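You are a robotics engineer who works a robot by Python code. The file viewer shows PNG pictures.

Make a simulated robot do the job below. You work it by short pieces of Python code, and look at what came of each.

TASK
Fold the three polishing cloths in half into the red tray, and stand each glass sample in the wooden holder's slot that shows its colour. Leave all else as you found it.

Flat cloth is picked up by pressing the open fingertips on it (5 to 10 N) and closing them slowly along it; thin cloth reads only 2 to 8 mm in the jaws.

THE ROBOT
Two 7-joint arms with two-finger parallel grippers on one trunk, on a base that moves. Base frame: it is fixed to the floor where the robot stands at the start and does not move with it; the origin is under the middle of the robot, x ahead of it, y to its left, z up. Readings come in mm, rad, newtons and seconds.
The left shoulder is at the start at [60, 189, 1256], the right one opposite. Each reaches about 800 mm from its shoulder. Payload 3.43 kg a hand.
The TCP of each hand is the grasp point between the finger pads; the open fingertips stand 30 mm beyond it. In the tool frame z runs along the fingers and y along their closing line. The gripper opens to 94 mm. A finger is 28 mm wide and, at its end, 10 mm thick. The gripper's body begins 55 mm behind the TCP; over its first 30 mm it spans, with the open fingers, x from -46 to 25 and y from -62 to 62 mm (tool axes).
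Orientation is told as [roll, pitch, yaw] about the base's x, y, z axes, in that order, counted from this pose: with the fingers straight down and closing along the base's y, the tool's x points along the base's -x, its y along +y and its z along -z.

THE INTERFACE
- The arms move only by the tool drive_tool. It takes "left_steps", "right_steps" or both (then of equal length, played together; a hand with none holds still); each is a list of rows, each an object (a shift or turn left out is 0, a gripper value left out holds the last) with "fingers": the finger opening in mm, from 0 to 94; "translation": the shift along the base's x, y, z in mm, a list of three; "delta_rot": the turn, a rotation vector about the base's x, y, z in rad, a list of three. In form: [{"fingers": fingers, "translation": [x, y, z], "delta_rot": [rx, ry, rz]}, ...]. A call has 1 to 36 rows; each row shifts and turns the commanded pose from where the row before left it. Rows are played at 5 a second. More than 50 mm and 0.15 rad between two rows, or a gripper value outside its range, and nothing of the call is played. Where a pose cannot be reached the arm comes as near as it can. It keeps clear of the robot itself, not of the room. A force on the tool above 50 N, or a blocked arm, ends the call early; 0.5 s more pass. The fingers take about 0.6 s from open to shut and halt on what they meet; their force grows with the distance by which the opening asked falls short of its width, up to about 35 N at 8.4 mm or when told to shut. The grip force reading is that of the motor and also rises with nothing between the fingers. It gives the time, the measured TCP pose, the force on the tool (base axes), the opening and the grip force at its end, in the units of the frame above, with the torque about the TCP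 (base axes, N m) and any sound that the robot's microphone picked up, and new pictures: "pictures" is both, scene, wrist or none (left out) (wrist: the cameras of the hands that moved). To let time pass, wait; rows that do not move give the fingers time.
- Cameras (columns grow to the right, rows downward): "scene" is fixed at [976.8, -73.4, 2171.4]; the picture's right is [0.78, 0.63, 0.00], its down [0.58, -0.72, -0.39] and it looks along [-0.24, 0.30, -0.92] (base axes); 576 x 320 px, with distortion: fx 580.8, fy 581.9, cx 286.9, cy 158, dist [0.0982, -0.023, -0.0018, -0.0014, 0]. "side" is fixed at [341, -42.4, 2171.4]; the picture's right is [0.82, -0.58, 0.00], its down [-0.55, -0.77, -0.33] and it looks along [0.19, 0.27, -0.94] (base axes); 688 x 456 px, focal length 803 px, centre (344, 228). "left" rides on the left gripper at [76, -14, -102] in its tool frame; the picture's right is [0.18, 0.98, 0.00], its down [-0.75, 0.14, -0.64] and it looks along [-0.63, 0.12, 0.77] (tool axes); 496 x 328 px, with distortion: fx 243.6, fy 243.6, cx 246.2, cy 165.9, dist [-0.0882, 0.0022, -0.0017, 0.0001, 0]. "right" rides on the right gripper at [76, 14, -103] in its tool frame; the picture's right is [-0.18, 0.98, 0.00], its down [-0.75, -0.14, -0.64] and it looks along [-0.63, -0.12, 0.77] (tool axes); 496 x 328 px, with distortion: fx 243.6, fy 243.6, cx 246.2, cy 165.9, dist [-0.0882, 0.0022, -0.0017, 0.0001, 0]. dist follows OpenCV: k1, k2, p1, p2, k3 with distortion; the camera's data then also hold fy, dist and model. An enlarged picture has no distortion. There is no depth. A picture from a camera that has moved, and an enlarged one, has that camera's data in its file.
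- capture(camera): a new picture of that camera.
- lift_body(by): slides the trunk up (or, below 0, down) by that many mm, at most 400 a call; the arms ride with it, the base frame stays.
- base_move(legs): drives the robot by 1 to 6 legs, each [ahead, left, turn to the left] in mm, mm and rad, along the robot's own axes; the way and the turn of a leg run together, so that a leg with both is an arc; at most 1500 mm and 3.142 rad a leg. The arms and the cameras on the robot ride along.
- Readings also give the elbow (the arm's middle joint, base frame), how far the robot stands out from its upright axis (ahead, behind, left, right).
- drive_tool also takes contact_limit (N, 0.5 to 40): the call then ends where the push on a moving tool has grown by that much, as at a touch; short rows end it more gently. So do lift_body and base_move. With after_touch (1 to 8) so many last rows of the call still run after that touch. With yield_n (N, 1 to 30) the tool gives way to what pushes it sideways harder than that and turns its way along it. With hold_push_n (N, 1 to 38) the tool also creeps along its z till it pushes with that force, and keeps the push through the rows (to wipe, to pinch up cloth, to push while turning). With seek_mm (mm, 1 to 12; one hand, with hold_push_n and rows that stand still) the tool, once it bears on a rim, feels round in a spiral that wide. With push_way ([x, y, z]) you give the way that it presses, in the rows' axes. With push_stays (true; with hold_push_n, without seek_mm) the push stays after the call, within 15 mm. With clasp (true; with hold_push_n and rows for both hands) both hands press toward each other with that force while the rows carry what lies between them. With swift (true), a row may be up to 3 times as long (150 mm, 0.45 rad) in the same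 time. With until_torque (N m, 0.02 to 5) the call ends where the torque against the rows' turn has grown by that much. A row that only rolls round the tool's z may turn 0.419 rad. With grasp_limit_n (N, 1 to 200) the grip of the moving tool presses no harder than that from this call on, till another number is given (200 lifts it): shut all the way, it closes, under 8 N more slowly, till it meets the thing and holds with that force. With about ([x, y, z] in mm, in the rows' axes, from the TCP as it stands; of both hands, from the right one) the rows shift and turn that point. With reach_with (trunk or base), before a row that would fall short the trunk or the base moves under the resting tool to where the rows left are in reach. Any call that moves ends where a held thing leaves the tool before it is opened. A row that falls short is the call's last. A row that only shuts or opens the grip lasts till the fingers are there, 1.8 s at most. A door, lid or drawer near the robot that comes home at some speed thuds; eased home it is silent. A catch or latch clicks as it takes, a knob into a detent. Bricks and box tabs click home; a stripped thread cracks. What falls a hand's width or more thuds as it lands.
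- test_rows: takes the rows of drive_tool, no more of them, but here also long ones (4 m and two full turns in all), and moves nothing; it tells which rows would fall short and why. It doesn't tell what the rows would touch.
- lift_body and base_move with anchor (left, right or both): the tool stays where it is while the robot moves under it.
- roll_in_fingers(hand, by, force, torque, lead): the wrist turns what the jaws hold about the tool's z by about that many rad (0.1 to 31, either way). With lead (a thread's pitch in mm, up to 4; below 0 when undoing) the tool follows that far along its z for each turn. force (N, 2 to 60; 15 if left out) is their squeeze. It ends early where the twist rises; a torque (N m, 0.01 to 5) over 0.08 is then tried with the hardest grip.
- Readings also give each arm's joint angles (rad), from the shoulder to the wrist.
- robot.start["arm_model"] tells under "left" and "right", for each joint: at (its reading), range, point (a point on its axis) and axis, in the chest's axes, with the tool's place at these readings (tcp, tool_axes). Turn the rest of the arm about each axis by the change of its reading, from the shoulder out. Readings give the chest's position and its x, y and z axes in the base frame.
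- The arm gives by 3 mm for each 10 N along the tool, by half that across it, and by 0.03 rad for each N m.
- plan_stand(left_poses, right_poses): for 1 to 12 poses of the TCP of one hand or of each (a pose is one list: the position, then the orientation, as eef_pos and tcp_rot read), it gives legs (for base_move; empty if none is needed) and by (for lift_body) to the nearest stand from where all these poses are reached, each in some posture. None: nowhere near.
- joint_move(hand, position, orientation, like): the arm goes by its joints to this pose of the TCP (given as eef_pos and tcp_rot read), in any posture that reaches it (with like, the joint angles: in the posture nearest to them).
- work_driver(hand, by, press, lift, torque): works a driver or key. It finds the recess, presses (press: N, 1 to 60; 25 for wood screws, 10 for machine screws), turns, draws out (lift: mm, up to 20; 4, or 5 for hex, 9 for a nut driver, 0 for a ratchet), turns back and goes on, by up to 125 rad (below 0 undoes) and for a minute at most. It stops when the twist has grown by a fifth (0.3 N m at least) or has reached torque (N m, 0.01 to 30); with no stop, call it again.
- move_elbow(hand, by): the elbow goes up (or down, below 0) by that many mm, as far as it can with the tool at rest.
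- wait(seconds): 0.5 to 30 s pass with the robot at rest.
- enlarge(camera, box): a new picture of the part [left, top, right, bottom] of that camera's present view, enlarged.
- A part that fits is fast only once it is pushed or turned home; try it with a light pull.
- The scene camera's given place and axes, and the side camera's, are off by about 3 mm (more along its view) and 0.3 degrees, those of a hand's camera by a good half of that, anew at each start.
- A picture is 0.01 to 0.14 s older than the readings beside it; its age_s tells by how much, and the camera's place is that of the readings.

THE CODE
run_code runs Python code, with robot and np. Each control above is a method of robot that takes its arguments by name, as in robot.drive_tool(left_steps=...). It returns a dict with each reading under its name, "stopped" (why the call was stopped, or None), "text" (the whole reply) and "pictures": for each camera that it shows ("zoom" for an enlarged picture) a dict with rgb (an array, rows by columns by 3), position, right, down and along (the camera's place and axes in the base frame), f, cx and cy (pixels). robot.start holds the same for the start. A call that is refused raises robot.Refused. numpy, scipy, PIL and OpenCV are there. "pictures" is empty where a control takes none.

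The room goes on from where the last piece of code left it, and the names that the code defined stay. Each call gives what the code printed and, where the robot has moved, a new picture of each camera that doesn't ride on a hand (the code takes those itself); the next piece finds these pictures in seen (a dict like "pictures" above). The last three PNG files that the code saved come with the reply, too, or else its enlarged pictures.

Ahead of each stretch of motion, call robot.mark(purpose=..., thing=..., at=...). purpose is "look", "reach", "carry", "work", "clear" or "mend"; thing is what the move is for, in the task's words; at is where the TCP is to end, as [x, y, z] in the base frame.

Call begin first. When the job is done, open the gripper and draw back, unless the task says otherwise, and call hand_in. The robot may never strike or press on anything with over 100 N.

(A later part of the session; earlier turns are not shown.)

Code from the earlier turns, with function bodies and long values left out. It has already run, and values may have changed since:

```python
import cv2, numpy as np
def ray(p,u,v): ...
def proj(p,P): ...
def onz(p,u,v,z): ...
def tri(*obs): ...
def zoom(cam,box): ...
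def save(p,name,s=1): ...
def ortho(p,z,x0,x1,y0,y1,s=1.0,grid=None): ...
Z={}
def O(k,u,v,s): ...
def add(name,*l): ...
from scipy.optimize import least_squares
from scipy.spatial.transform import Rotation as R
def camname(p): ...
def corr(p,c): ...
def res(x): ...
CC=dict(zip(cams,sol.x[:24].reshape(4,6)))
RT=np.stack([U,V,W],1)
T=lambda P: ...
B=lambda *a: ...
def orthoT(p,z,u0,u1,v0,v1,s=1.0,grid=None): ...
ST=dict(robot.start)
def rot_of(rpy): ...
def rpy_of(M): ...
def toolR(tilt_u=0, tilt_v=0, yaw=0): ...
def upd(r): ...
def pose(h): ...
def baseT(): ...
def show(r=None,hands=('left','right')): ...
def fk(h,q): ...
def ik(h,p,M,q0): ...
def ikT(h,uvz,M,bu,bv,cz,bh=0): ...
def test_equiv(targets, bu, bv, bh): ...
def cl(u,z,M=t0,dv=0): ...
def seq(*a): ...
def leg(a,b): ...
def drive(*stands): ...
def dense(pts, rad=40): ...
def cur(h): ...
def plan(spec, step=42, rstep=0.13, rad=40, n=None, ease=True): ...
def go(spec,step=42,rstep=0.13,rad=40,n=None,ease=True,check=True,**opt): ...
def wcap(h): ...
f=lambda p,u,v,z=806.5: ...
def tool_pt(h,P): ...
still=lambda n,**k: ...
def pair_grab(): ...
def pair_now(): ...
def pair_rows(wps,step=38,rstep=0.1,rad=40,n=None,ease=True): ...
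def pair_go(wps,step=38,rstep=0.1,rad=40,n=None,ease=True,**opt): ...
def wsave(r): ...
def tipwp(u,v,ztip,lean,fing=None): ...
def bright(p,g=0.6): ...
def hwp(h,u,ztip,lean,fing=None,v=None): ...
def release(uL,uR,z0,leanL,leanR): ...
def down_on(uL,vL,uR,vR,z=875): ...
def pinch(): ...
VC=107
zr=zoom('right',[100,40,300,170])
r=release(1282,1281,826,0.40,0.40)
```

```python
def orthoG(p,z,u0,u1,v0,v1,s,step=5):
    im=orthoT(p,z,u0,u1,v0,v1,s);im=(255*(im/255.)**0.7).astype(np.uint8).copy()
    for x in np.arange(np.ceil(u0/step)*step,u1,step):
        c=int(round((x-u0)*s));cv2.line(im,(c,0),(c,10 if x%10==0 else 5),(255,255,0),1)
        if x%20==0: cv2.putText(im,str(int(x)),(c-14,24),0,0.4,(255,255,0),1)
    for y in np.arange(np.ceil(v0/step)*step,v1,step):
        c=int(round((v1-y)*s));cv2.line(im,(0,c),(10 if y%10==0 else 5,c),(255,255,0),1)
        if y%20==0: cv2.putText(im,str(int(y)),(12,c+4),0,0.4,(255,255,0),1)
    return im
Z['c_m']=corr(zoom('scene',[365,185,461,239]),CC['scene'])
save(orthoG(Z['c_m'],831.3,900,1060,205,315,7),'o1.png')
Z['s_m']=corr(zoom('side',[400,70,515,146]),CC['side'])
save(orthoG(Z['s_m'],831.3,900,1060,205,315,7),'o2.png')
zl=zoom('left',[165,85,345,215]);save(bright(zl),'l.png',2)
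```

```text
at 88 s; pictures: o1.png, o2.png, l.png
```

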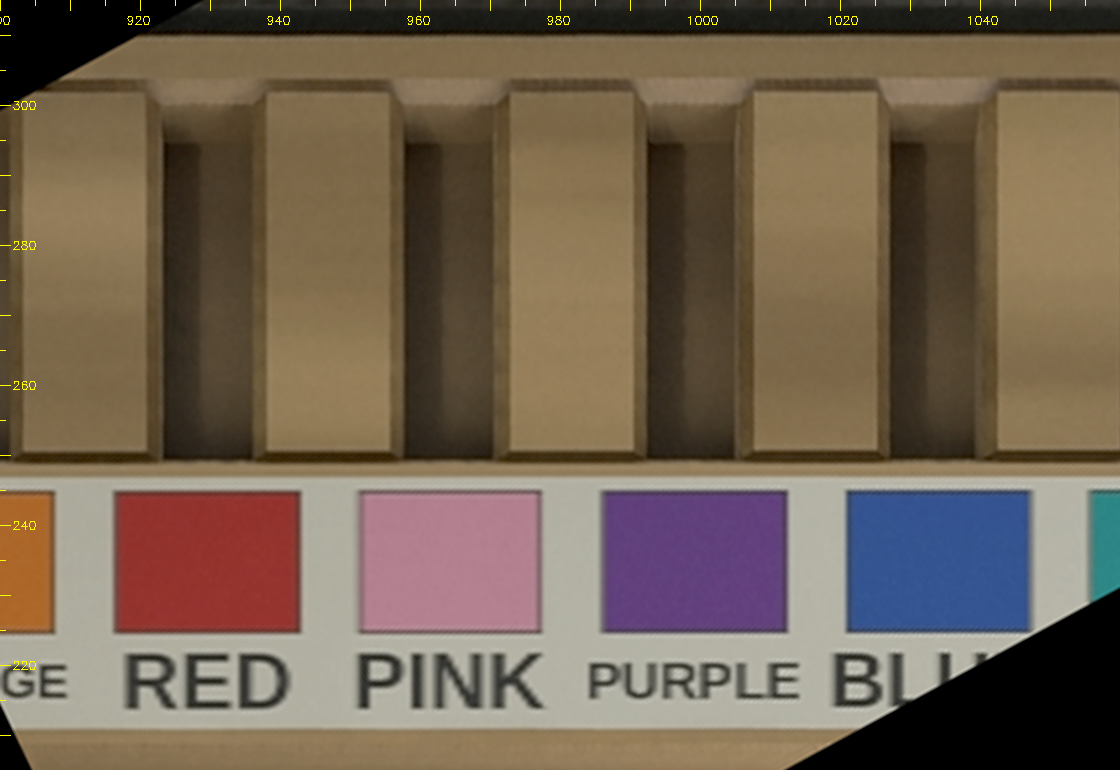

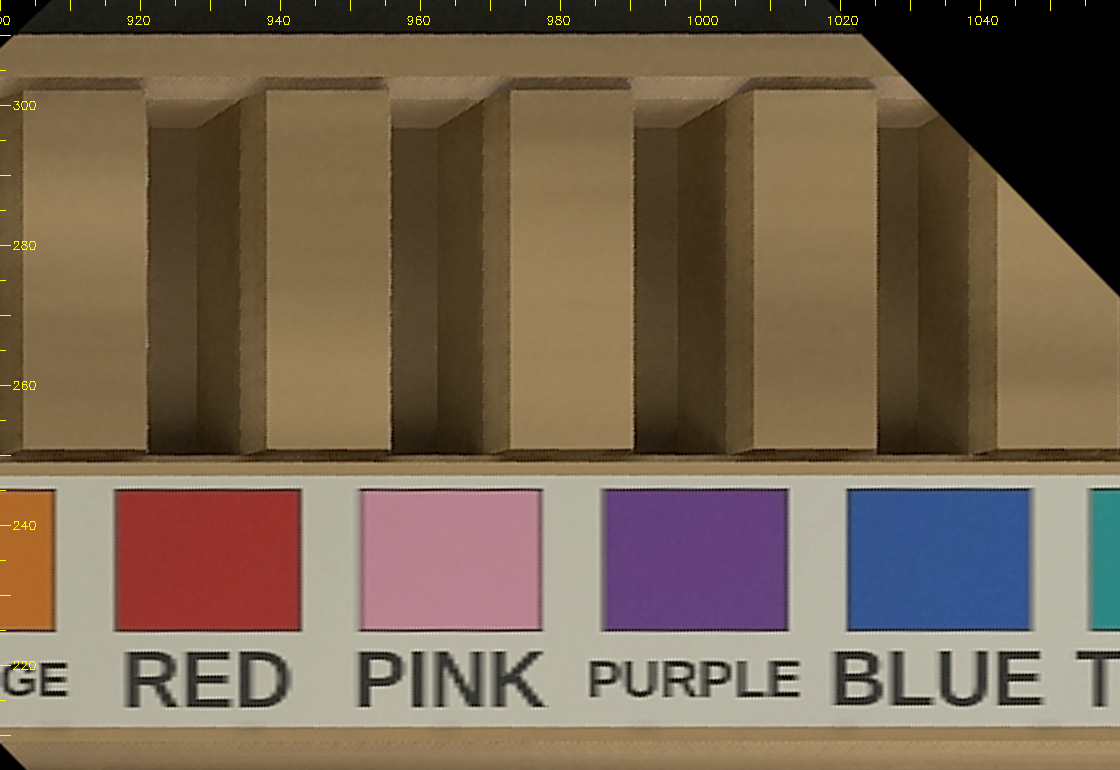

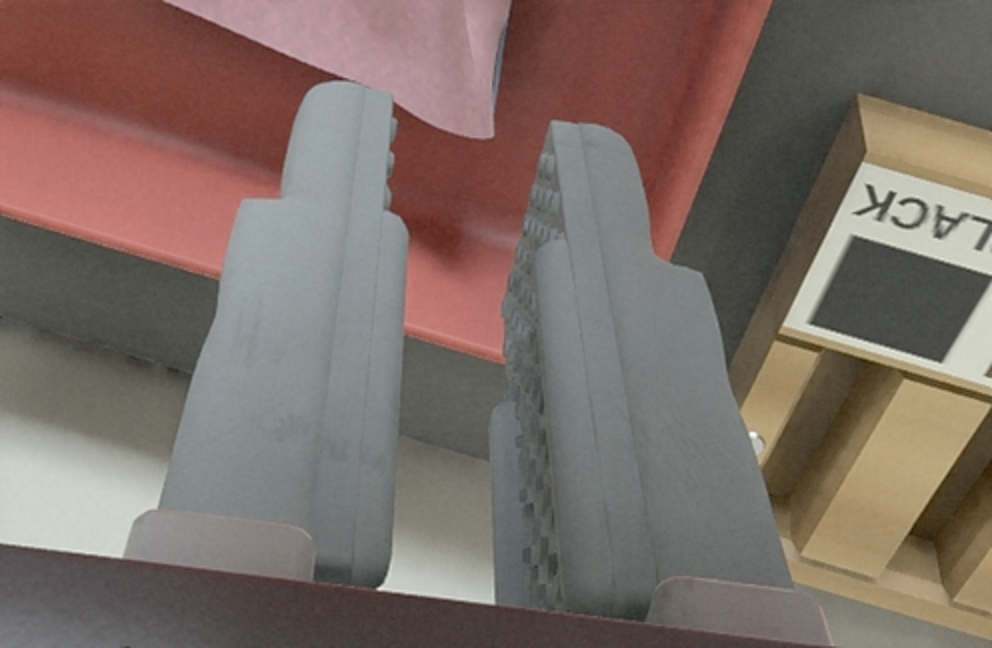

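```python
def intool(p,h,u,v,x):
    o,d=ray(p,u,v);pp,M=pose(h);o=M.T@(o-pp);d=M.T@d;return o+d*(x-o[0])/d[0]
for uv in [(392,93),(310,90),(281,197),(241,200),(219,300),(160,510),(408,225),(553,121),(625,140),(655,255),(702,272),(724,370),(790,588),(540,245),(130,555),(830,640)]:
    print(uv,intool(zl,'left',uv[0]/2-.25,uv[1]/2-.25,14))
ts=toolR(tilt_v=0.175)
SU=422.3+34.8*np.arange(11);HU=825.1+34.8*np.arange(11)
for b in [(880,-317,0.683)]:
    print(test_equiv({'right':[((1270,-250,1040),toolR(yaw=-0.6))]},*b))
    for u in(425,600,800,1000,1179):
        for z in(885,980):
            q,e,pts=ikT('left',[u,274,z],ts,b[0],b[1],1255,b[2]);print(u,z,np.round(q,2).tolist(),round(e,1),'elbow',pts[3],'wrist',pts[5])
    print(test_equiv({'left':[((u,274,z),ts) for u,z in[(770,980),(770,885),(425,980),(425,885),(425,980),(800,980),(1179,980),(1179,885)]]},*b))
```

```text
(392, 93) [14.  -8.9 27.5]
(310, 90) [ 14.  -18.3  24.6]
(281, 197) [ 14.  -18.9   0.5]
(241, 200) [ 14.  -22.6  -1.2]
(219, 300) [ 14.  -22.2 -18. ]
(160, 510) [ 14.  -22.4 -43.4]
(408, 225) [14.  -6.2 -0.9]
(553, 121) [14.  10.4 27.6]
(625, 140) [14.  19.  25.9]
(655, 255) [14.  19.3  1.1]
(702, 272) [14.  24.1 -0.7]
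(724, 370) [ 14.   23.4 -17. ]
(790, 588) [ 14.   23.8 -43. ]
(540, 245) [14.   7.2 -0.6]
(130, 555) [ 14.  -23.6 -47.9]
(830, 640) [ 14.   25.8 -47.6]
every row is in reach
425 885 [1.69, 1.39, 0.18, 0.76, 0.19, 0.69, -0.94] 0.0 elbow [ 581.8   85.2 1249.2] wrist [ 425.   238.3 1086.9]
425 980 [1.69, 1.11, 0.24, 0.93, 0.18, 0.76, -0.92] 0.0 elbow [ 589.2   77.8 1329. ] wrist [ 425.   238.3 1181.9]
600 885 [1.39, 0.93, 0.61, 1.2, 0.32, 0.27, -0.81] 0.0 elbow [ 667.6  116.4 1321.3] wrist [ 600.   238.3 1086.9]
600 980 [1.39, 0.69, 0.53, 1.4, 0.23, 0.37, -0.72] 0.0 elbow [ 679.6   94.6 1399.5] wrist [ 600.   238.3 1181.9]
800 885 [0.91, 0.92, 0.48, 1.56, 0.25, 0.01, -0.27] 0.0 elbow [ 801.6  153.8 1346.1] wrist [ 800.1  238.3 1086.9]
800 980 [0.91, 0.56, 0.59, 1.62, 0.02, 0.19, -0.03] 0.0 elbow [ 802.4  109.3 1422.1] wrist [ 800.1  238.3 1181.9]
1000 885 [0.41, 0.85, 0.77, 1.09, -0.29, 0.28, 0.75] 0.0 elbow [ 934.   110.3 1318.5] wrist [1000.1  238.2 1086.9]
1000 980 [0.41, 0.63, 0.63, 1.36, -0.22, 0.37, 0.68] 0.0 elbow [ 924.6   92.1 1399.4] wrist [1000.1  238.2 1181.9]
1179 885 [0.1, 1.34, 0.24, 0.79, -0.2, 0.66, 0.94] 0.0 elbow [1028.1   86.8 1256.1] wrist [1179.1  238.2 1086.9]
1179 980 [0.1, 1.06, 0.28, 0.95, -0.18, 0.73, 0.91] 0.0 elbow [1019.8   78.4 1335. ] wrist [1179.1  238.2 1181.9]
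every row is in reach
at 88 s; pictures: scene, side
```

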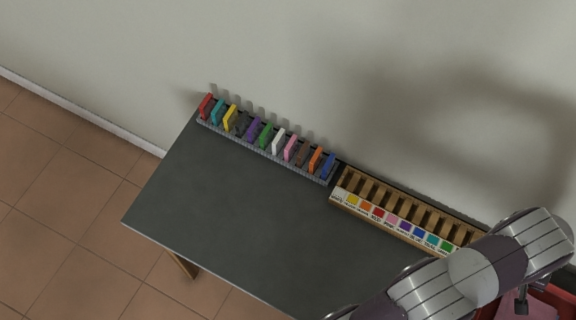

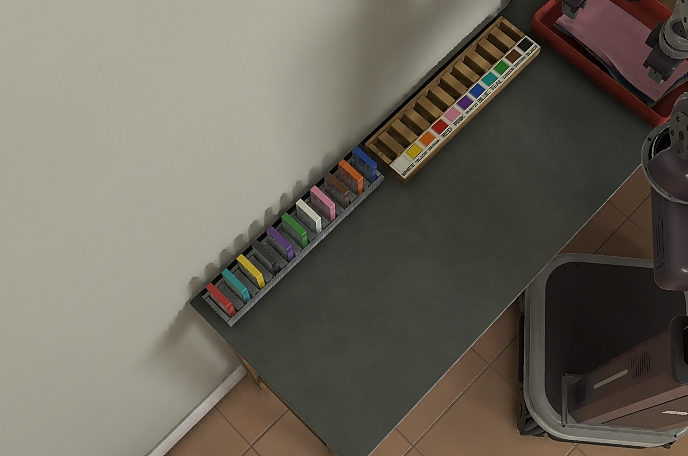

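```python
RACK=['red','teal','yellow','black','purple','green','white','pink','brown','orange','blue']
HOLD=['white','yellow','orange','red','pink','purple','blue','teal','green','brown','black']
WHERE={c:('rack',i) for i,c in enumerate(RACK)}
robot.mark(purpose='reach',thing='blue glass sample',at=B(774,275,887).tolist())
r=drive((880,-317,0.683))
r=go({'left':[((900,250,975),toolR(tilt_v=0.12),24),((773.5,275,975),ts,24),((773.5,275,925),ts,24)],
      'right':[((1130,-40,1020),toolR(yaw=-0.2),None),((1265,-245,1040),toolR(yaw=-0.75),None)]},rad=45)
pl=wcap('left');save(pl,'l.png',2)
```

```text
t 90.1 stopped: None {}
left uvz [1069.9  206.3  925.5] rot(deg) [ -0.  -11.6   1.7] F [ 0.3  0.1 -0.4] w 17.5 g 0.0
right uvz [1075.4   10.8  925.3] rot(deg) [ -0.5 -11.7   1.9] F [-0.  -0.1  0.5] w 17.5 g 0.1
base [ 878.3 -316. ] 0.6852 chest z 1255.2
t 92.6 stopped: None {}
left uvz [772.7 275.2 925.4] rot(deg) [10.  -0.  -0.2] F [ 0.3 -0.2 -0.4] w 23.5 g 0.1
right uvz [1264.1 -244.7 1040.8] rot(deg) [  0.1  -0.2 -43.2] F [-0.3  0.2  0.3] w 17.5 g 0.1
base [ 878.4 -316. ] 0.6852 chest z 1255.2
at 93 s; pictures: scene, side, l.png
```

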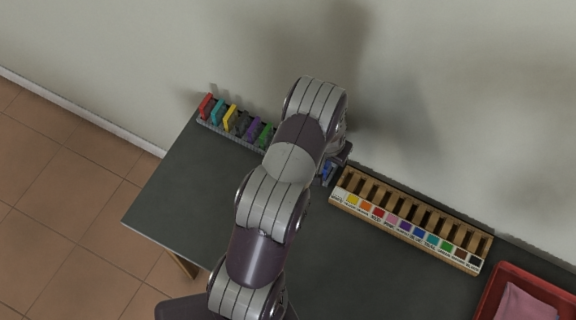

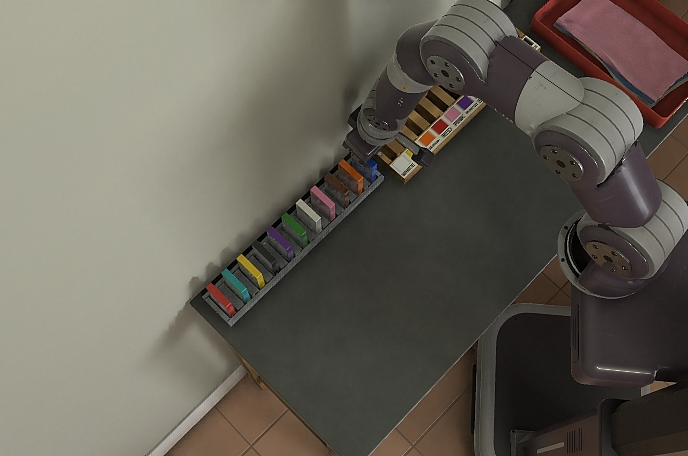

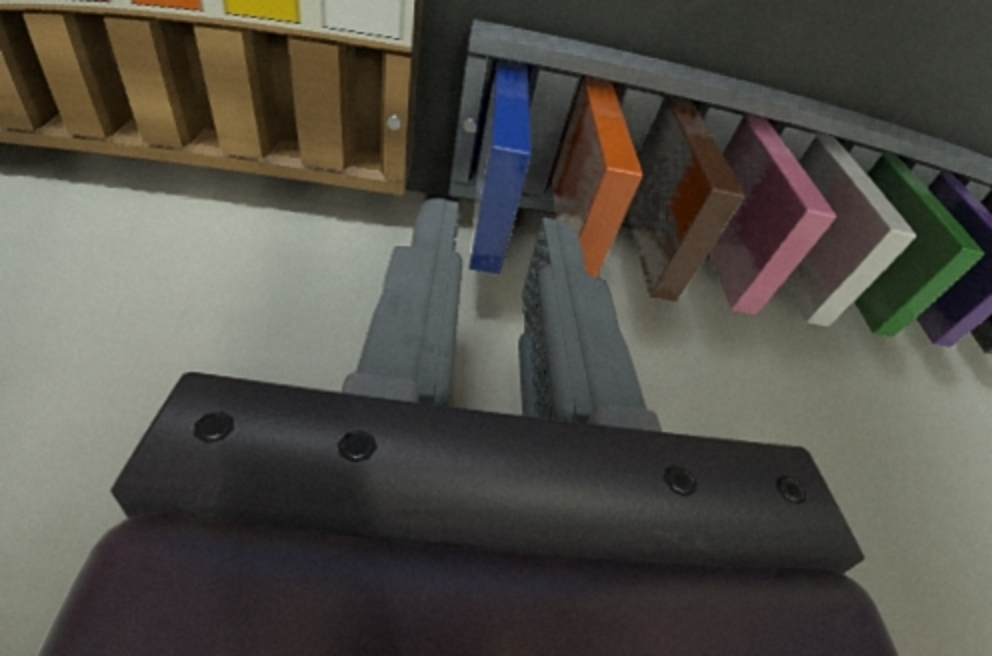

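```python
from scipy.ndimage import map_coordinates, gaussian_filter
def camT(p):
    q=dict(p)
    for a in('position','right','down','along'): q[a]=np.array(p[a])@RT
    return q
ZTOP=882.6;HTOP=883.0
def model():
    E=[];BX=[((807.8,209.9,806),(1190.6,310,831.0)),((405.3,241.3,806),(787.8,310.7,822.8))]
    def rect(u0,u1,v0,v1,z): E.extend([((u0,v0,z),(u1,v0,z)),((u0,v1,z),(u1,v1,z)),((u0,v0,z),(u0,v1,z)),((u1,v0,z),(u1,v1,z))])
    for i,u in enumerate(HU):
        rect(u-13.2,u+13.2,224.8,245,831.7)
        E.extend([((u-8.5,252,831.3),(u-8.5,301,831.3)),((u+8.5,252,831.3),(u+8.5,301,831.3))])
    E.extend([((809,247.1,831.7),(1189,247.1,831.7)),((809,310,831.3),(1189,310,831.3)),((807.7,211,831.3),(807.7,309,831.3)),((1190.6,211,831.3),(1190.6,309,831.3))])
    E.extend([((406,241.4,806.1),(787,241.4,806.1)),((405.3,242,823),(405.3,310,823)),((787.8,242,823),(787.8,310,823))])
    for c,(w,i) in WHERE.items():
        if w=='hand': continue
        u,v,z=(SU[i],275.9,ZTOP) if w=='rack' else (HU[i],276.5,HTOP)
        BX.append(((u-5.4,v-24.3,812),(u+5.4,v+24.3,z-.3)))
        if w=='rack':
            rect(u-5.65,u+5.65,v-24.55,v+24.55,z)
            for s in(-1,1): E.append(((u+s*5.65,v-24.55,828),(u+s*5.65,v-24.55,z)))
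    pts=[];dirs=[]
    for a,b in E:
        a=np.array(a);b=np.array(b);L=np.linalg.norm(b-a);n=max(2,int(L/4))
        for t in np.linspace(2.5/L,1-2.5/L,n): pts.append(a+(b-a)*t);dirs.append((b-a)/L)
    return np.array(pts),np.array(dirs),BX
def hit(o,P,lo,hi):
    d=P-o;d=np.where(np.abs(d)<1e-9,1e-9,d);t1=(np.array(lo)-o)/d;t2=(np.array(hi)-o)/d
    tn=np.minimum(t1,t2).max(1);tf=np.maximum(t1,t2).min(1)
    return (tn<tf)&(tn<0.995)&(tf>0)
def edge_search(img,uv,nrm,rng):
    s=np.arange(-rng,rng+.01,0.5);X=uv[:,0,None]+nrm[:,0,None]*s;Y=uv[:,1,None]+nrm[:,1,None]*s
    g=0
    for c in range(3):
        a=map_coordinates(img[...,c],[Y+nrm[:,1,None]*.7,X+nrm[:,0,None]*.7],order=1,mode='nearest');b=map_coordinates(img[...,c],[Y-nrm[:,1,None]*.7,X-nrm[:,0,None]*.7],order=1,mode='nearest')
        g=g+(a-b)**2
    g=np.sqrt(g);k=np.clip(g.argmax(1),1,len(s)-2);i=np.arange(len(k));a,b,c=g[i,k-1],g[i,k],g[i,k+1]
    den=a-2*b+c;off=np.where(den<-1e-6,0.5*(a-c)/np.where(den<-1e-6,den,-1),0)
    ok=(b>7)&(b>=a)&(b>=c)
    return s[k]+0.5*np.clip(off,-1,1),b,ok
def fit(p,c,t0=(3,1,-1),held=False,name='fit.png',coarse=5,span=190):
    q=camT(p);c=np.array(c,float);P,D,BX=model();o=q['position']
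    m=np.abs(P[:,0]-c[0])<span;P,D=P[m],D[m];x=np.r_[t0,0,0,0].astype(float)
    X=lambda x,P:c+x[:3]+R.from_rotvec(x[3:]).apply(P-c)
    vis=np.ones(len(P),bool)
    for lo,hi in BX: vis&=~hit(o-x[:3],P,lo,hi)
    pp,M=pose('left');pp=T(pp);M=RT.T@M;w=ST['left_width']/2
    Pt=(X(x,P)-pp)@M;ot=(o-pp)@M
    TB=[((-17,w-5,-60),(17,w+18,3)),((-17,-w-18,-60),(17,-w+5,3)),((-17,w-3,0),(17,w+13,33)),((-17,-w-13,0),(17,-w+3,33)),((-46,-70,-90),(27,70,-50))]
    if held: TB.append(((-34,-9,-2),(34,9,84)))
    for lo,hi in TB: vis&=~hit(ot,Pt,lo,hi)
    uv=proj(q,X(x,P));H,Wd=p['rgb'].shape[:2];dz=(X(x,P)-o)@q['along']
    vis&=(uv[:,0]>5)&(uv[:,0]<Wd-5)&(uv[:,1]>3)&(uv[:,1]<H-5)&(np.linalg.norm(X(x,P)-o,axis=1)<1.7*dz)
    P,D=P[vis],D[vis];img=gaussian_filter(255*(p['rgb']/255.)**0.7,(0.6,0.6,0))
    def geo(x):
        uv=proj(q,X(x,P));t=proj(q,X(x,P+D))-uv;t/=np.linalg.norm(t,axis=1)[:,None];return uv,np.stack([-t[:,1],t[:,0]],1)
    if coarse:
        best=None
        for du in np.arange(-coarse,coarse+.1,1):
            for dv in np.arange(-coarse,coarse+.1,1):
                for dzz in(-2,0,2):
                    y=x+np.r_[du,dv,dzz,0,0,0];uv,n=geo(y);sc=np.minimum(edge_search(img,uv,n,1)[1],35).sum()
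                    if best is None or sc>best[0]: best=(sc,y)
        x=best[1]
    for rng in(3,2.5,2,1.5):
        uv,n=geo(x);s,g,ok=edge_search(img,uv,n,rng);tgt=uv+n*s[:,None];wt=np.minimum(g/30,1)*ok
        fun=lambda y:np.r_[wt*((proj(q,X(y,P))-tgt)*n).sum(1)/0.7,(y[:3]-t0)/5,y[3:]/0.003]
        so=least_squares(fun,x,loss='soft_l1',x_scale=[1,1,1,.01,.01,.01]);x=so.x
    uv,n=geo(x);rms=np.sqrt(np.mean((((uv-tgt)*n).sum(1)[ok])**2))
    if name:
        im=cv2.resize(bright(p,.8),None,fx=2,fy=2,interpolation=cv2.INTER_CUBIC)
        for (a,b),k in zip(uv,ok): cv2.circle(im,(int(round(a*2+.5)),int(round(b*2+.5))),1,(0,255,0) if k else (255,0,255),-1)
        save(im[:420],name)
    print('fit t',np.round(x[:3],2).tolist(),'rot deg',np.round(np.degrees(x[3:]),2).tolist(),'n',int(ok.sum()),'/',len(ok),'rms px',round(rms,2))
    return x,ok.mean(),rms
x,_,_=fit(pl,(SU[10],275.9,870))
```

```text
fit t [1.56, 3.23, -1.41] rot deg [0.06, -0.04, 0.31] n 538 / 575 rms px 0.36
at 93 s; pictures: fit.png
```

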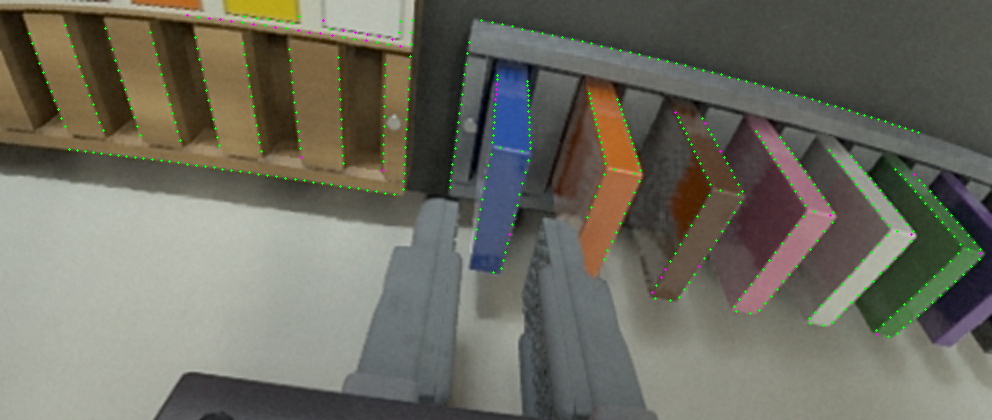

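```python
LOG=[]
def Mfix(x): return RT@R.from_rotvec(x[3:]*np.array([1,1,1])).as_matrix()@RT.T@ts
def grasp(c,x):
    i=WHERE[c][1];tgt=np.array([SU[i]+0.55,273,888.5])+x[:3];M=Mfix(x)
    now=T(pose('left')[0])
    kw,_=plan({'left':[((tgt[0],tgt[1],now[2]-10),M),(tgt,M)]},n=3,rad=8)
    kw['left_steps']+=[{'fingers':6.0},{'fingers':6.0}]
    r=upd(robot.drive_tool(**kw));show(r,['left']);print('target',tgt)
    LOG.append(('rack',SU[i],x.copy()))
    p,Mn=pose('left')
    # the sample's bottom centre and axes in the tool frame
    HELD['c']=c;HELD['b']=Mn.T@(B(np.array([SU[i],275.9,813])+x[:3])-p);HELD['b'][1]=0.55
    HELD['M']=RT.T@Mn;HELD['x']=x.copy()
    return r
HELD={}
r=grasp('blue',x);print(HELD)
save(bright(zoom('left',[150,10,350,215])),'l.png',2)
```

```text
t 94.4 stopped: None {}
left uvz [773.  275.9 886.9] rot(deg) [10.4 -0.3  0.3] F [ 0.5 -0.3  0.7] w 11.3 g 23.0
base [ 878.4 -316. ] 0.6852 chest z 1255.2
target [772.4 276.2 887.1]
{'c': 'blue', 'b': array([10.5,  0.6, 74.6]), 'M': array([[ 0. , -1. ,  0. ],
       [-1. , -0. ,  0.2],
       [-0.2, -0. , -1. ]]), 'x': array([ 1.6,  3.2, -1.4,  0. , -0. ,  0. ])}
at 94 s; pictures: scene, side, l.png
```

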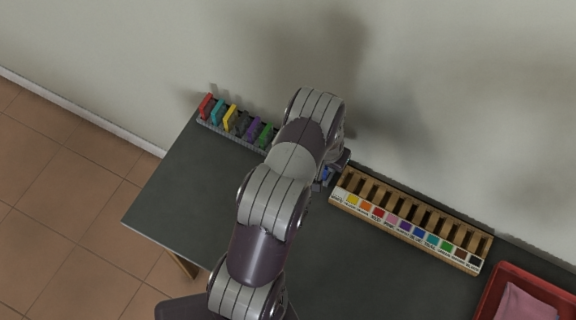

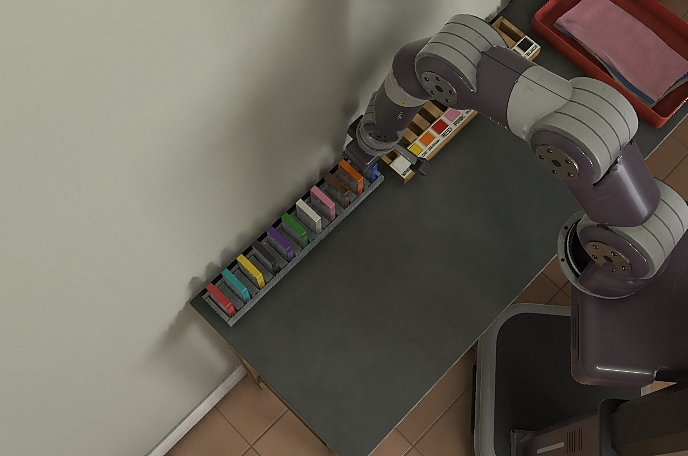

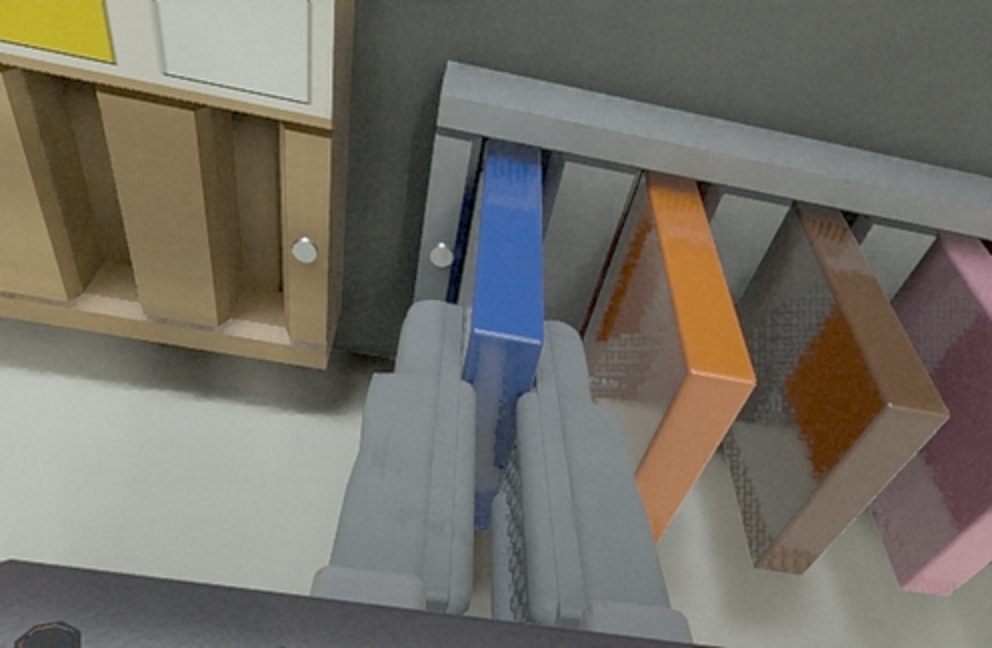

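```python
def guess(u):
    l=sorted(LOG,key=lambda e:abs(e[1]-u))[:2]
    w=np.array([1/(abs(e[1]-u)+20) for e in l]);return (w[:,None]*np.array([e[2] for e in l])).sum(0)/w.sum()
def carry(c,xg=None,zt=985):
    j=HOLD.index(c);xg=guess(HU[j]) if xg is None else np.array(xg,float)
    tgt=np.array([HU[j]+0.55,273.6,888.5])+xg[:3];M=Mfix(xg);p,Mn=pose('left');now=T(p)
    robot.mark(purpose='carry',thing=c+' glass sample',at=B(tgt).tolist())
    r=go({'left':[((now[0],now[1],zt),Mn),((tgt[0],tgt[1],zt),M),((tgt[0],tgt[1],tgt[2]+28),M)]},step=44,rad=40)
    WHERE[c]=('hand',0)
    return r,xg
r,xg=carry('blue',xg=[4,3,-1.4,0,0,0.003])
pl=wcap('left');x,_,_=fit(pl,(HU[6],276.5,831),t0=xg[:3],held=True)
zl=zoom('left',[180,0,340,160]);save(bright(zl),'l.png',2)
```

```text
t 97.0 stopped: None {}
left uvz [1038.2  276.9  915.2] rot(deg) [9.7 0.3 0.4] F [ 0.3 -0.3 -1.4] w 11.5 g 22.8
base [ 878.4 -316. ] 0.6852 chest z 1258.9
fit t [5.78, 1.23, -1.13] rot deg [0.26, -0.33, 0.35] n 506 / 540 rms px 0.29
at 97 s; pictures: scene, side, fit.png, l.png
```

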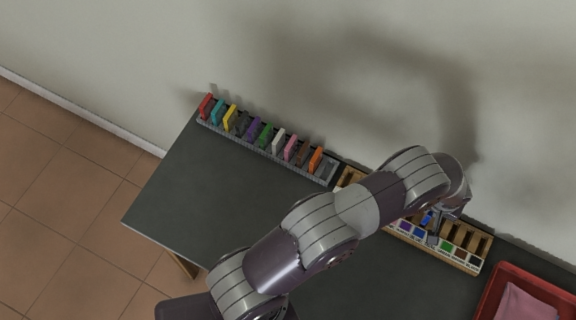

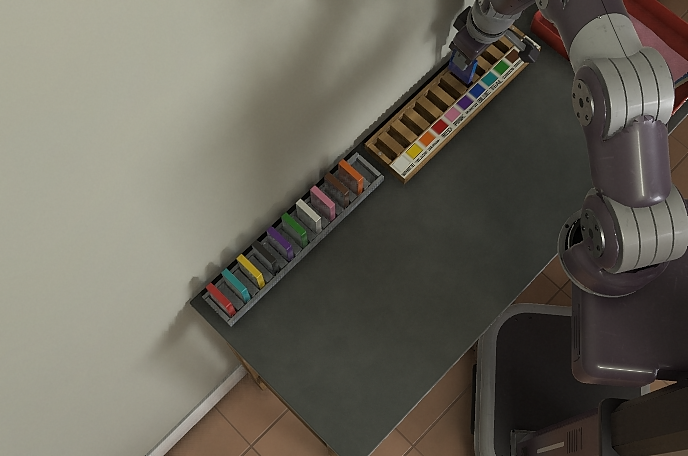

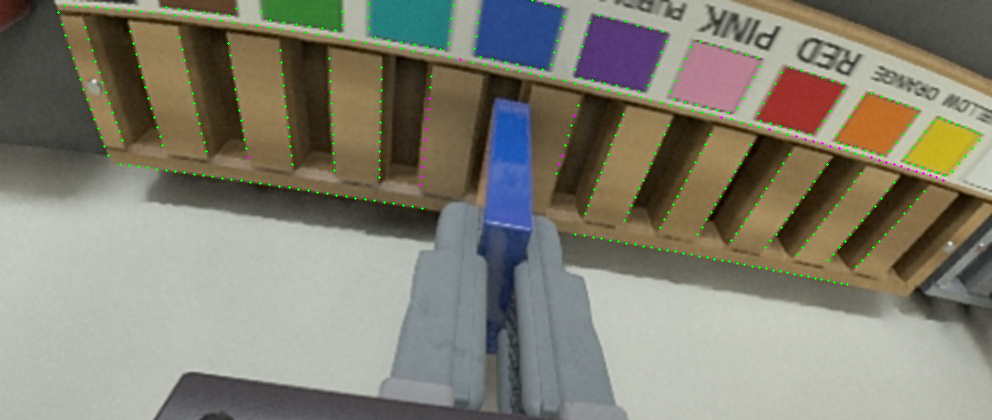

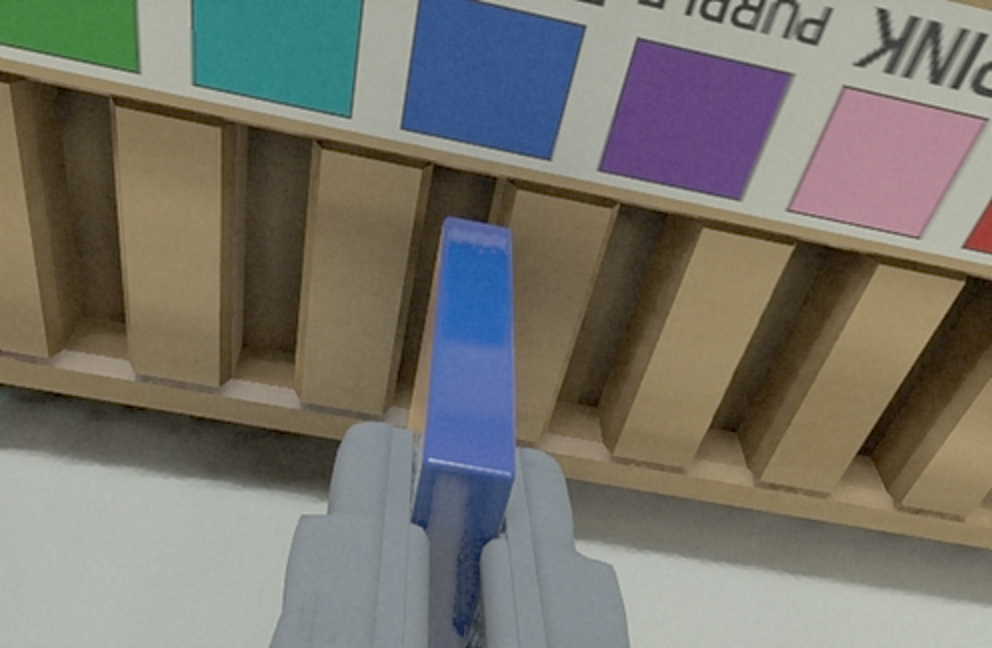

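```python
p,Mn=pose('left');A=Mn@HELD['M'].T   # sample axes (u,v,z) in base frame
b=p+Mn@HELD['b']
for uv in[(446,217),(511,226),(428,459),(514,473)]:
    o,d=ray(zl,uv[0]/2-.25,uv[1]/2-.25);o=A.T@(o-b);d=A.T@d;print(uv,np.round(o+d*(-24.55-o[1])/d[1],2))
print('bottom now',T(b),'slot',np.array([HU[6],276.5,831])+x[:3], 'axes',np.degrees(R.from_matrix(RT.T@A).as_rotvec()))
```

```text
(446, 217) [  5.7 -24.6   1.2]
(511, 226) [ -5.7 -24.6  -0.6]
(428, 459) [  5.6 -24.6  67.5]
(514, 473) [ -5.4 -24.6  67.2]
bottom now [1037.3  279.1  839.9] slot [1039.7  277.7  829.9] axes [-0.7  0.5  0.1]
at 97 s; pictures: none, as the robot has not moved
```

```python
def insert(c,x,lim=7):
    j=HOLD.index(c);LOG.append(('hold',HU[j],x.copy()))
    dR=R.from_rotvec(x[3:]).as_matrix();dR0=R.from_rotvec(HELD['x'][3:]).as_matrix()
    Mg=dR0.T@HELD['M']                      # tool in the sample's axes, as gripped
    e=R.from_matrix(Mg@(RT.T@ts).T).as_rotvec();Mg=R.from_rotvec([e[0],0,0]).as_matrix()@RT.T@ts   # the pads square it sideways
    M=RT@dR@Mg
    def tcp(z): return T(B(np.array([HU[j],276.5,831])+x[:3]+dR@[0,0,z-831])-M@HELD['b'])
    seat=tcp(813.3)
    r=go({'left':[(tcp(835),M),(tcp(810),M)]},step=7,rad=2,ease=False,contact_limit=lim)
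    dz=T(pose('left')[0])-seat;print('off seat',np.round(dz,2))
    return r,dz
r,dz=insert('blue',x)
save(bright(zoom('left',[180,0,340,160])),'l.png',2)
```

```text
t 99.0 stopped: stopped in row 5 (left hand): the force on the tool changed by as much as was asked; the commanded pose now lies on the row's line, as far along as the tool got {}
left uvz [1039.9  274.1  887.7] rot(deg) [10.6 -0.4  0.4] F [0.  1.3 0.7] w 11.5 g 23.2
base [ 878.4 -316. ] 0.6852 chest z 1258.9
off seat [-0.  -0.2  0.2]
at 99 s; pictures: scene, side, l.png
```

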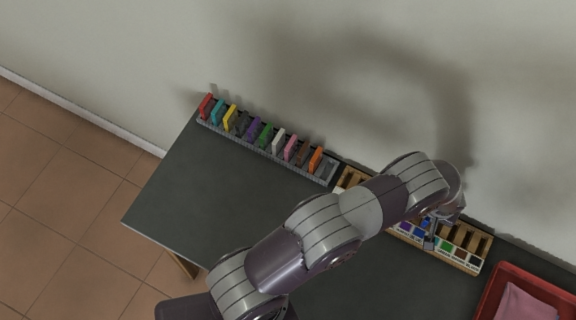

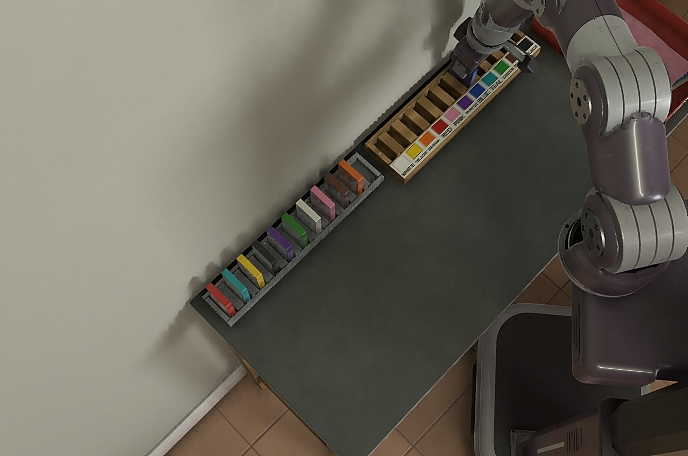

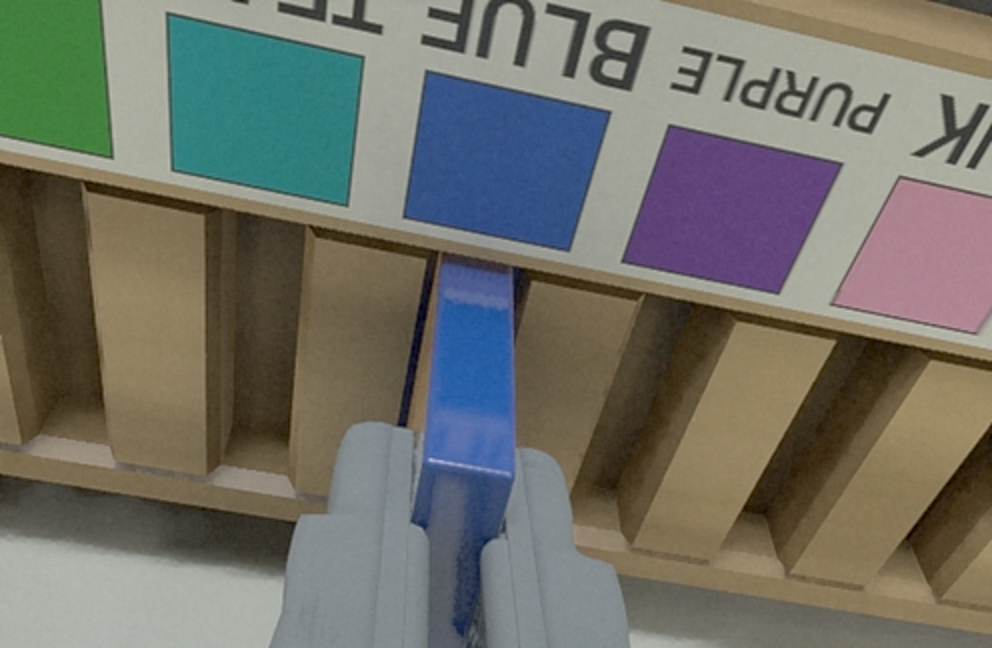

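```python
def leave_to(c_done,c_next,zt=950):
    WHERE[c_done]=('hold',HOLD.index(c_done));p,Mn=pose('left');now=T(p)
    robot.mark(purpose='clear',thing=c_done+' glass sample',at=B(now[0],now[1],zt).tolist())
    upd(robot.drive_tool(left_steps=[{'fingers':24.}]))
    i=WHERE[c_next][1];xg=guess(SU[i]);tgt=np.array([SU[i]+0.55,273,888.5])+xg[:3];M=Mfix(xg)
    robot.mark(purpose='reach',thing=c_next+' glass sample',at=B(tgt).tolist())
    r=go({'left':[((now[0],now[1],zt),Mn),((tgt[0],tgt[1],zt),M),((tgt[0],tgt[1],tgt[2]+37),M)]},step=44,rad=22)
    x,frac,rms=fit(wcap('left'),(SU[i],275.9,870),t0=xg[:3],coarse=4)
    assert frac>0.8 and rms<0.6,'poor fit'
    return x
x=leave_to('blue','orange')
```

```text
t 102.2 stopped: None {}
left uvz [737.7 276.7 924.4] rot(deg) [10.3 -0.3  0.2] F [-0.1 -0.6 -0.5] w 24.5 g 0.0
base [ 878.4 -316. ] 0.6852 chest z 1256.4
fit t [1.82, 2.67, -1.91] rot deg [0.07, 0.06, 0.3] n 500 / 526 rms px 0.39
at 102 s; pictures: scene, side, fit.png
```

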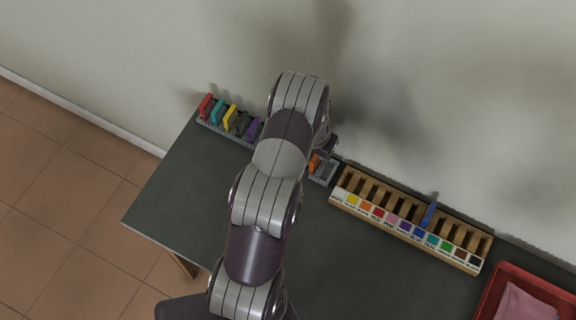

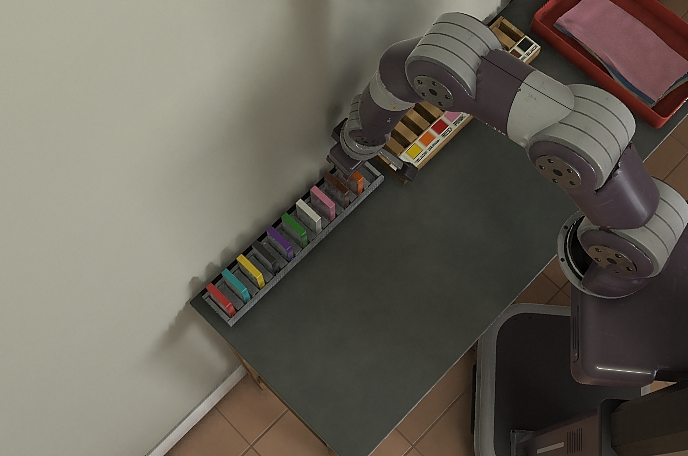

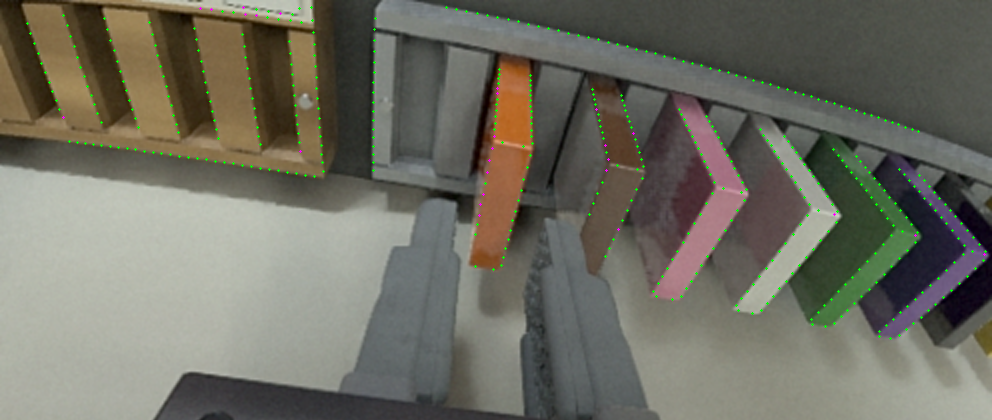

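```python
def move_sample(c,x):
    r=grasp(c,x)
    assert r['stopped'] is None and 9.5<ST['left_width']<13 and ST['left_finger_force']>12,'grip'
    assert np.linalg.norm(ST['left_contact_force'])<9,'side force'
    HELD['b']=HELD['b']+HELD['M'].T@np.array([0,-0.5,0])
    r,xg=carry(c);assert r['stopped'] is None and ST['left_width']>9.5
    j=HOLD.index(c);x,frac,rms=fit(wcap('left'),(HU[j],276.5,831),t0=xg[:3],held=True,coarse=4,name='fit2.png')
    assert frac>0.8 and rms<0.6,'poor fit'
    r,dz=insert(c,x)
    assert abs(dz[2])<2.5,'not seated'
move_sample('orange',x)
x=leave_to('orange','brown')
```

```text
t 103.9 stopped: None {}
left uvz [737.7 276.4 887.1] rot(deg) [9.8 0.1 0.2] F [ 0.8 -0.4  0.6] w 11.5 g 22.4
base [ 878.4 -316. ] 0.6852 chest z 1256.5
target [737.9 275.7 886.6]
t 105.9 stopped: None {}
left uvz [898.8 275.1 914.8] rot(deg) [10.2 -0.2  0.3] F [ 0.3 -0.3 -1.3] w 11.5 g 23.2
base [ 878.4 -316. ] 0.6852 chest z 1259.0
fit t [3.24, 2.57, -1.39] rot deg [0.12, -0.15, 0.3] n 369 / 410 rms px 0.38
t 107.9 stopped: stopped in row 5 (left hand): the force on the tool changed by as much as was asked; the commanded pose now lies on the row's line, as far along as the tool got {}
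left uvz [898.8 276.  886.9] rot(deg) [10.2 -0.3  0.3] F [ 0.9 -0.6  0.9] w 11.5 g 22.5
base [ 878.4 -316. ] 0.6852 chest z 1258.9
off seat [ 0.5 -1.4 -1. ]
t 110.7 stopped: None {}
left uvz [702.7 276.  923.5] rot(deg) [10.   0.1  0.3] F [ 0.5 -0.7 -0.5] w 24.5 g 0.1
base [ 878.4 -316. ] 0.6852 chest z 1255.3
fit t [0.75, 2.26, -2.13] rot deg [0.02, 0.07, 0.32] n 462 / 480 rms px 0.34
at 111 s; pictures: scene, side, fit2.png, fit.png
```

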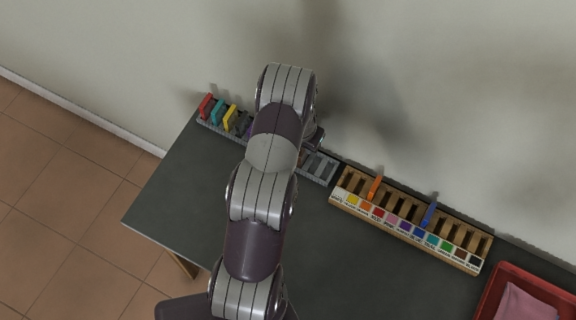

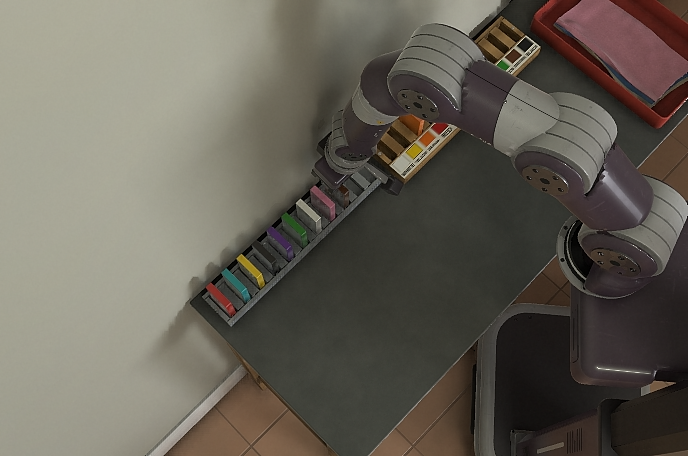

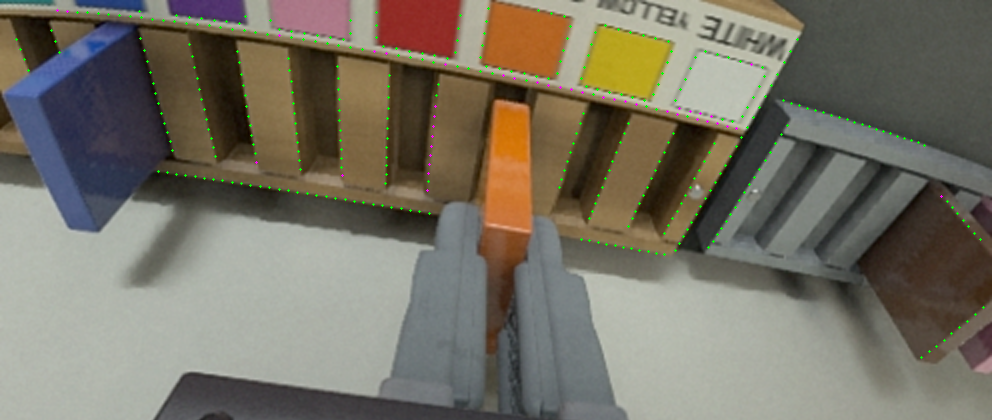

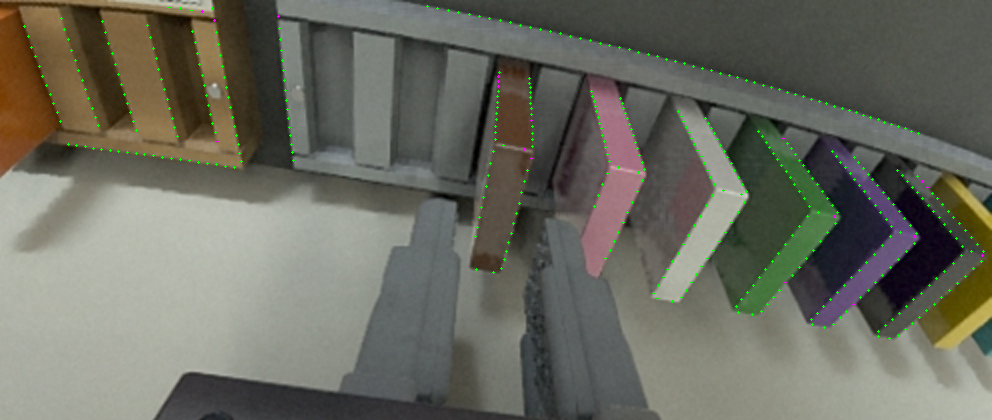

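```python
move_sample('brown',x)
x=leave_to('brown','pink')
move_sample('pink',x)
x=leave_to('pink','white')
```

```text
t 112.4 stopped: None {}
left uvz [702.  275.3 886.7] rot(deg) [10.   0.3  0.3] F [-0.3 -0.6  0.3] w 11.8 g 21.9
base [ 878.4 -316. ] 0.6852 chest z 1255.3
target [702.  275.3 886.4]
t 116.6 stopped: None {}
left uvz [1142.9  274.9  914.9] rot(deg) [10.5 -0.1  0.5] F [ 0.2 -0.  -1.1] w 11.5 g 21.3
base [ 878.4 -316. ] 0.6852 chest z 1255.2
fit t [6.38, 1.17, -1.06] rot deg [0.39, -0.47, 0.3] n 333 / 363 rms px 0.27
t 118.6 stopped: stopped in row 5 (left hand): the force on the tool changed by as much as was asked; the commanded pose now lies on the row's line, as far along as the tool got {}
left uvz [1144.7  274.1  887.4] rot(deg) [ 9.9 -0.6  0.5] F [-0.6 -2.3  0.3] w 11.5 g 21.8
base [ 878.4 -316. ] 0.6852 chest z 1255.1
off seat [-0.1 -0.9 -0.7]
t 123.3 stopped: None {}
left uvz [668.  275.9 923.4] rot(deg) [ 9.9 -0.3  0.2] F [-0.  -0.1 -0.3] w 23.5 g 0.1
base [ 878.4 -316. ] 0.6852 chest z 1255.4
fit t [-0.01, 2.95, -1.78] rot deg [-0.08, 0.02, 0.31] n 426 / 442 rms px 0.4
t 125.0 stopped: None {}
left uvz [666.6 275.7 886.5] rot(deg) [10.  -0.1  0.2] F [ 0.3 -0.5 -0.1] w 11.5 g 22.3
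base [ 878.4 -316. ] 0.6852 chest z 1255.4
target [666.4 276.  886.7]
t 127.9 stopped: None {}
left uvz [969.8 274.8 916. ] rot(deg) [10.4 -0.3  0.3] F [ 0.3 -0.4 -1.2] w 11.5 g 21.7
base [ 878.4 -316. ] 0.6852 chest z 1255.3
fit t [4.58, 1.86, -1.44] rot deg [0.18, -0.26, 0.34] n 404 / 464 rms px 0.32
t 129.7 stopped: stopped in row 5 (left hand): the force on the tool changed by as much as was asked; the commanded pose now lies on the row's line, as far along as the tool got {}
left uvz [968.9 275.8 892.5] rot(deg) [10.3 -0.1  0.4] F [0.4 0.2 0. ] w 11.5 g 21.3
base [ 878.4 -316. ] 0.6852 chest z 1255.2
off seat [-0.3  0.3  5.4]
Traceback (most recent call last):
  File "code53", line 4, in <module>
    move_sample('pink',x)
    ~~~~~~~~~~~^^^^^^^^^^
  File "code52", line 11, in move_sample
    assert abs(dz[2])<2.5,'not seated'
           ^^^^^^^^^^^^^^
AssertionError: not seated
at 130 s; pictures: scene, side, fit.png, fit2.png
```

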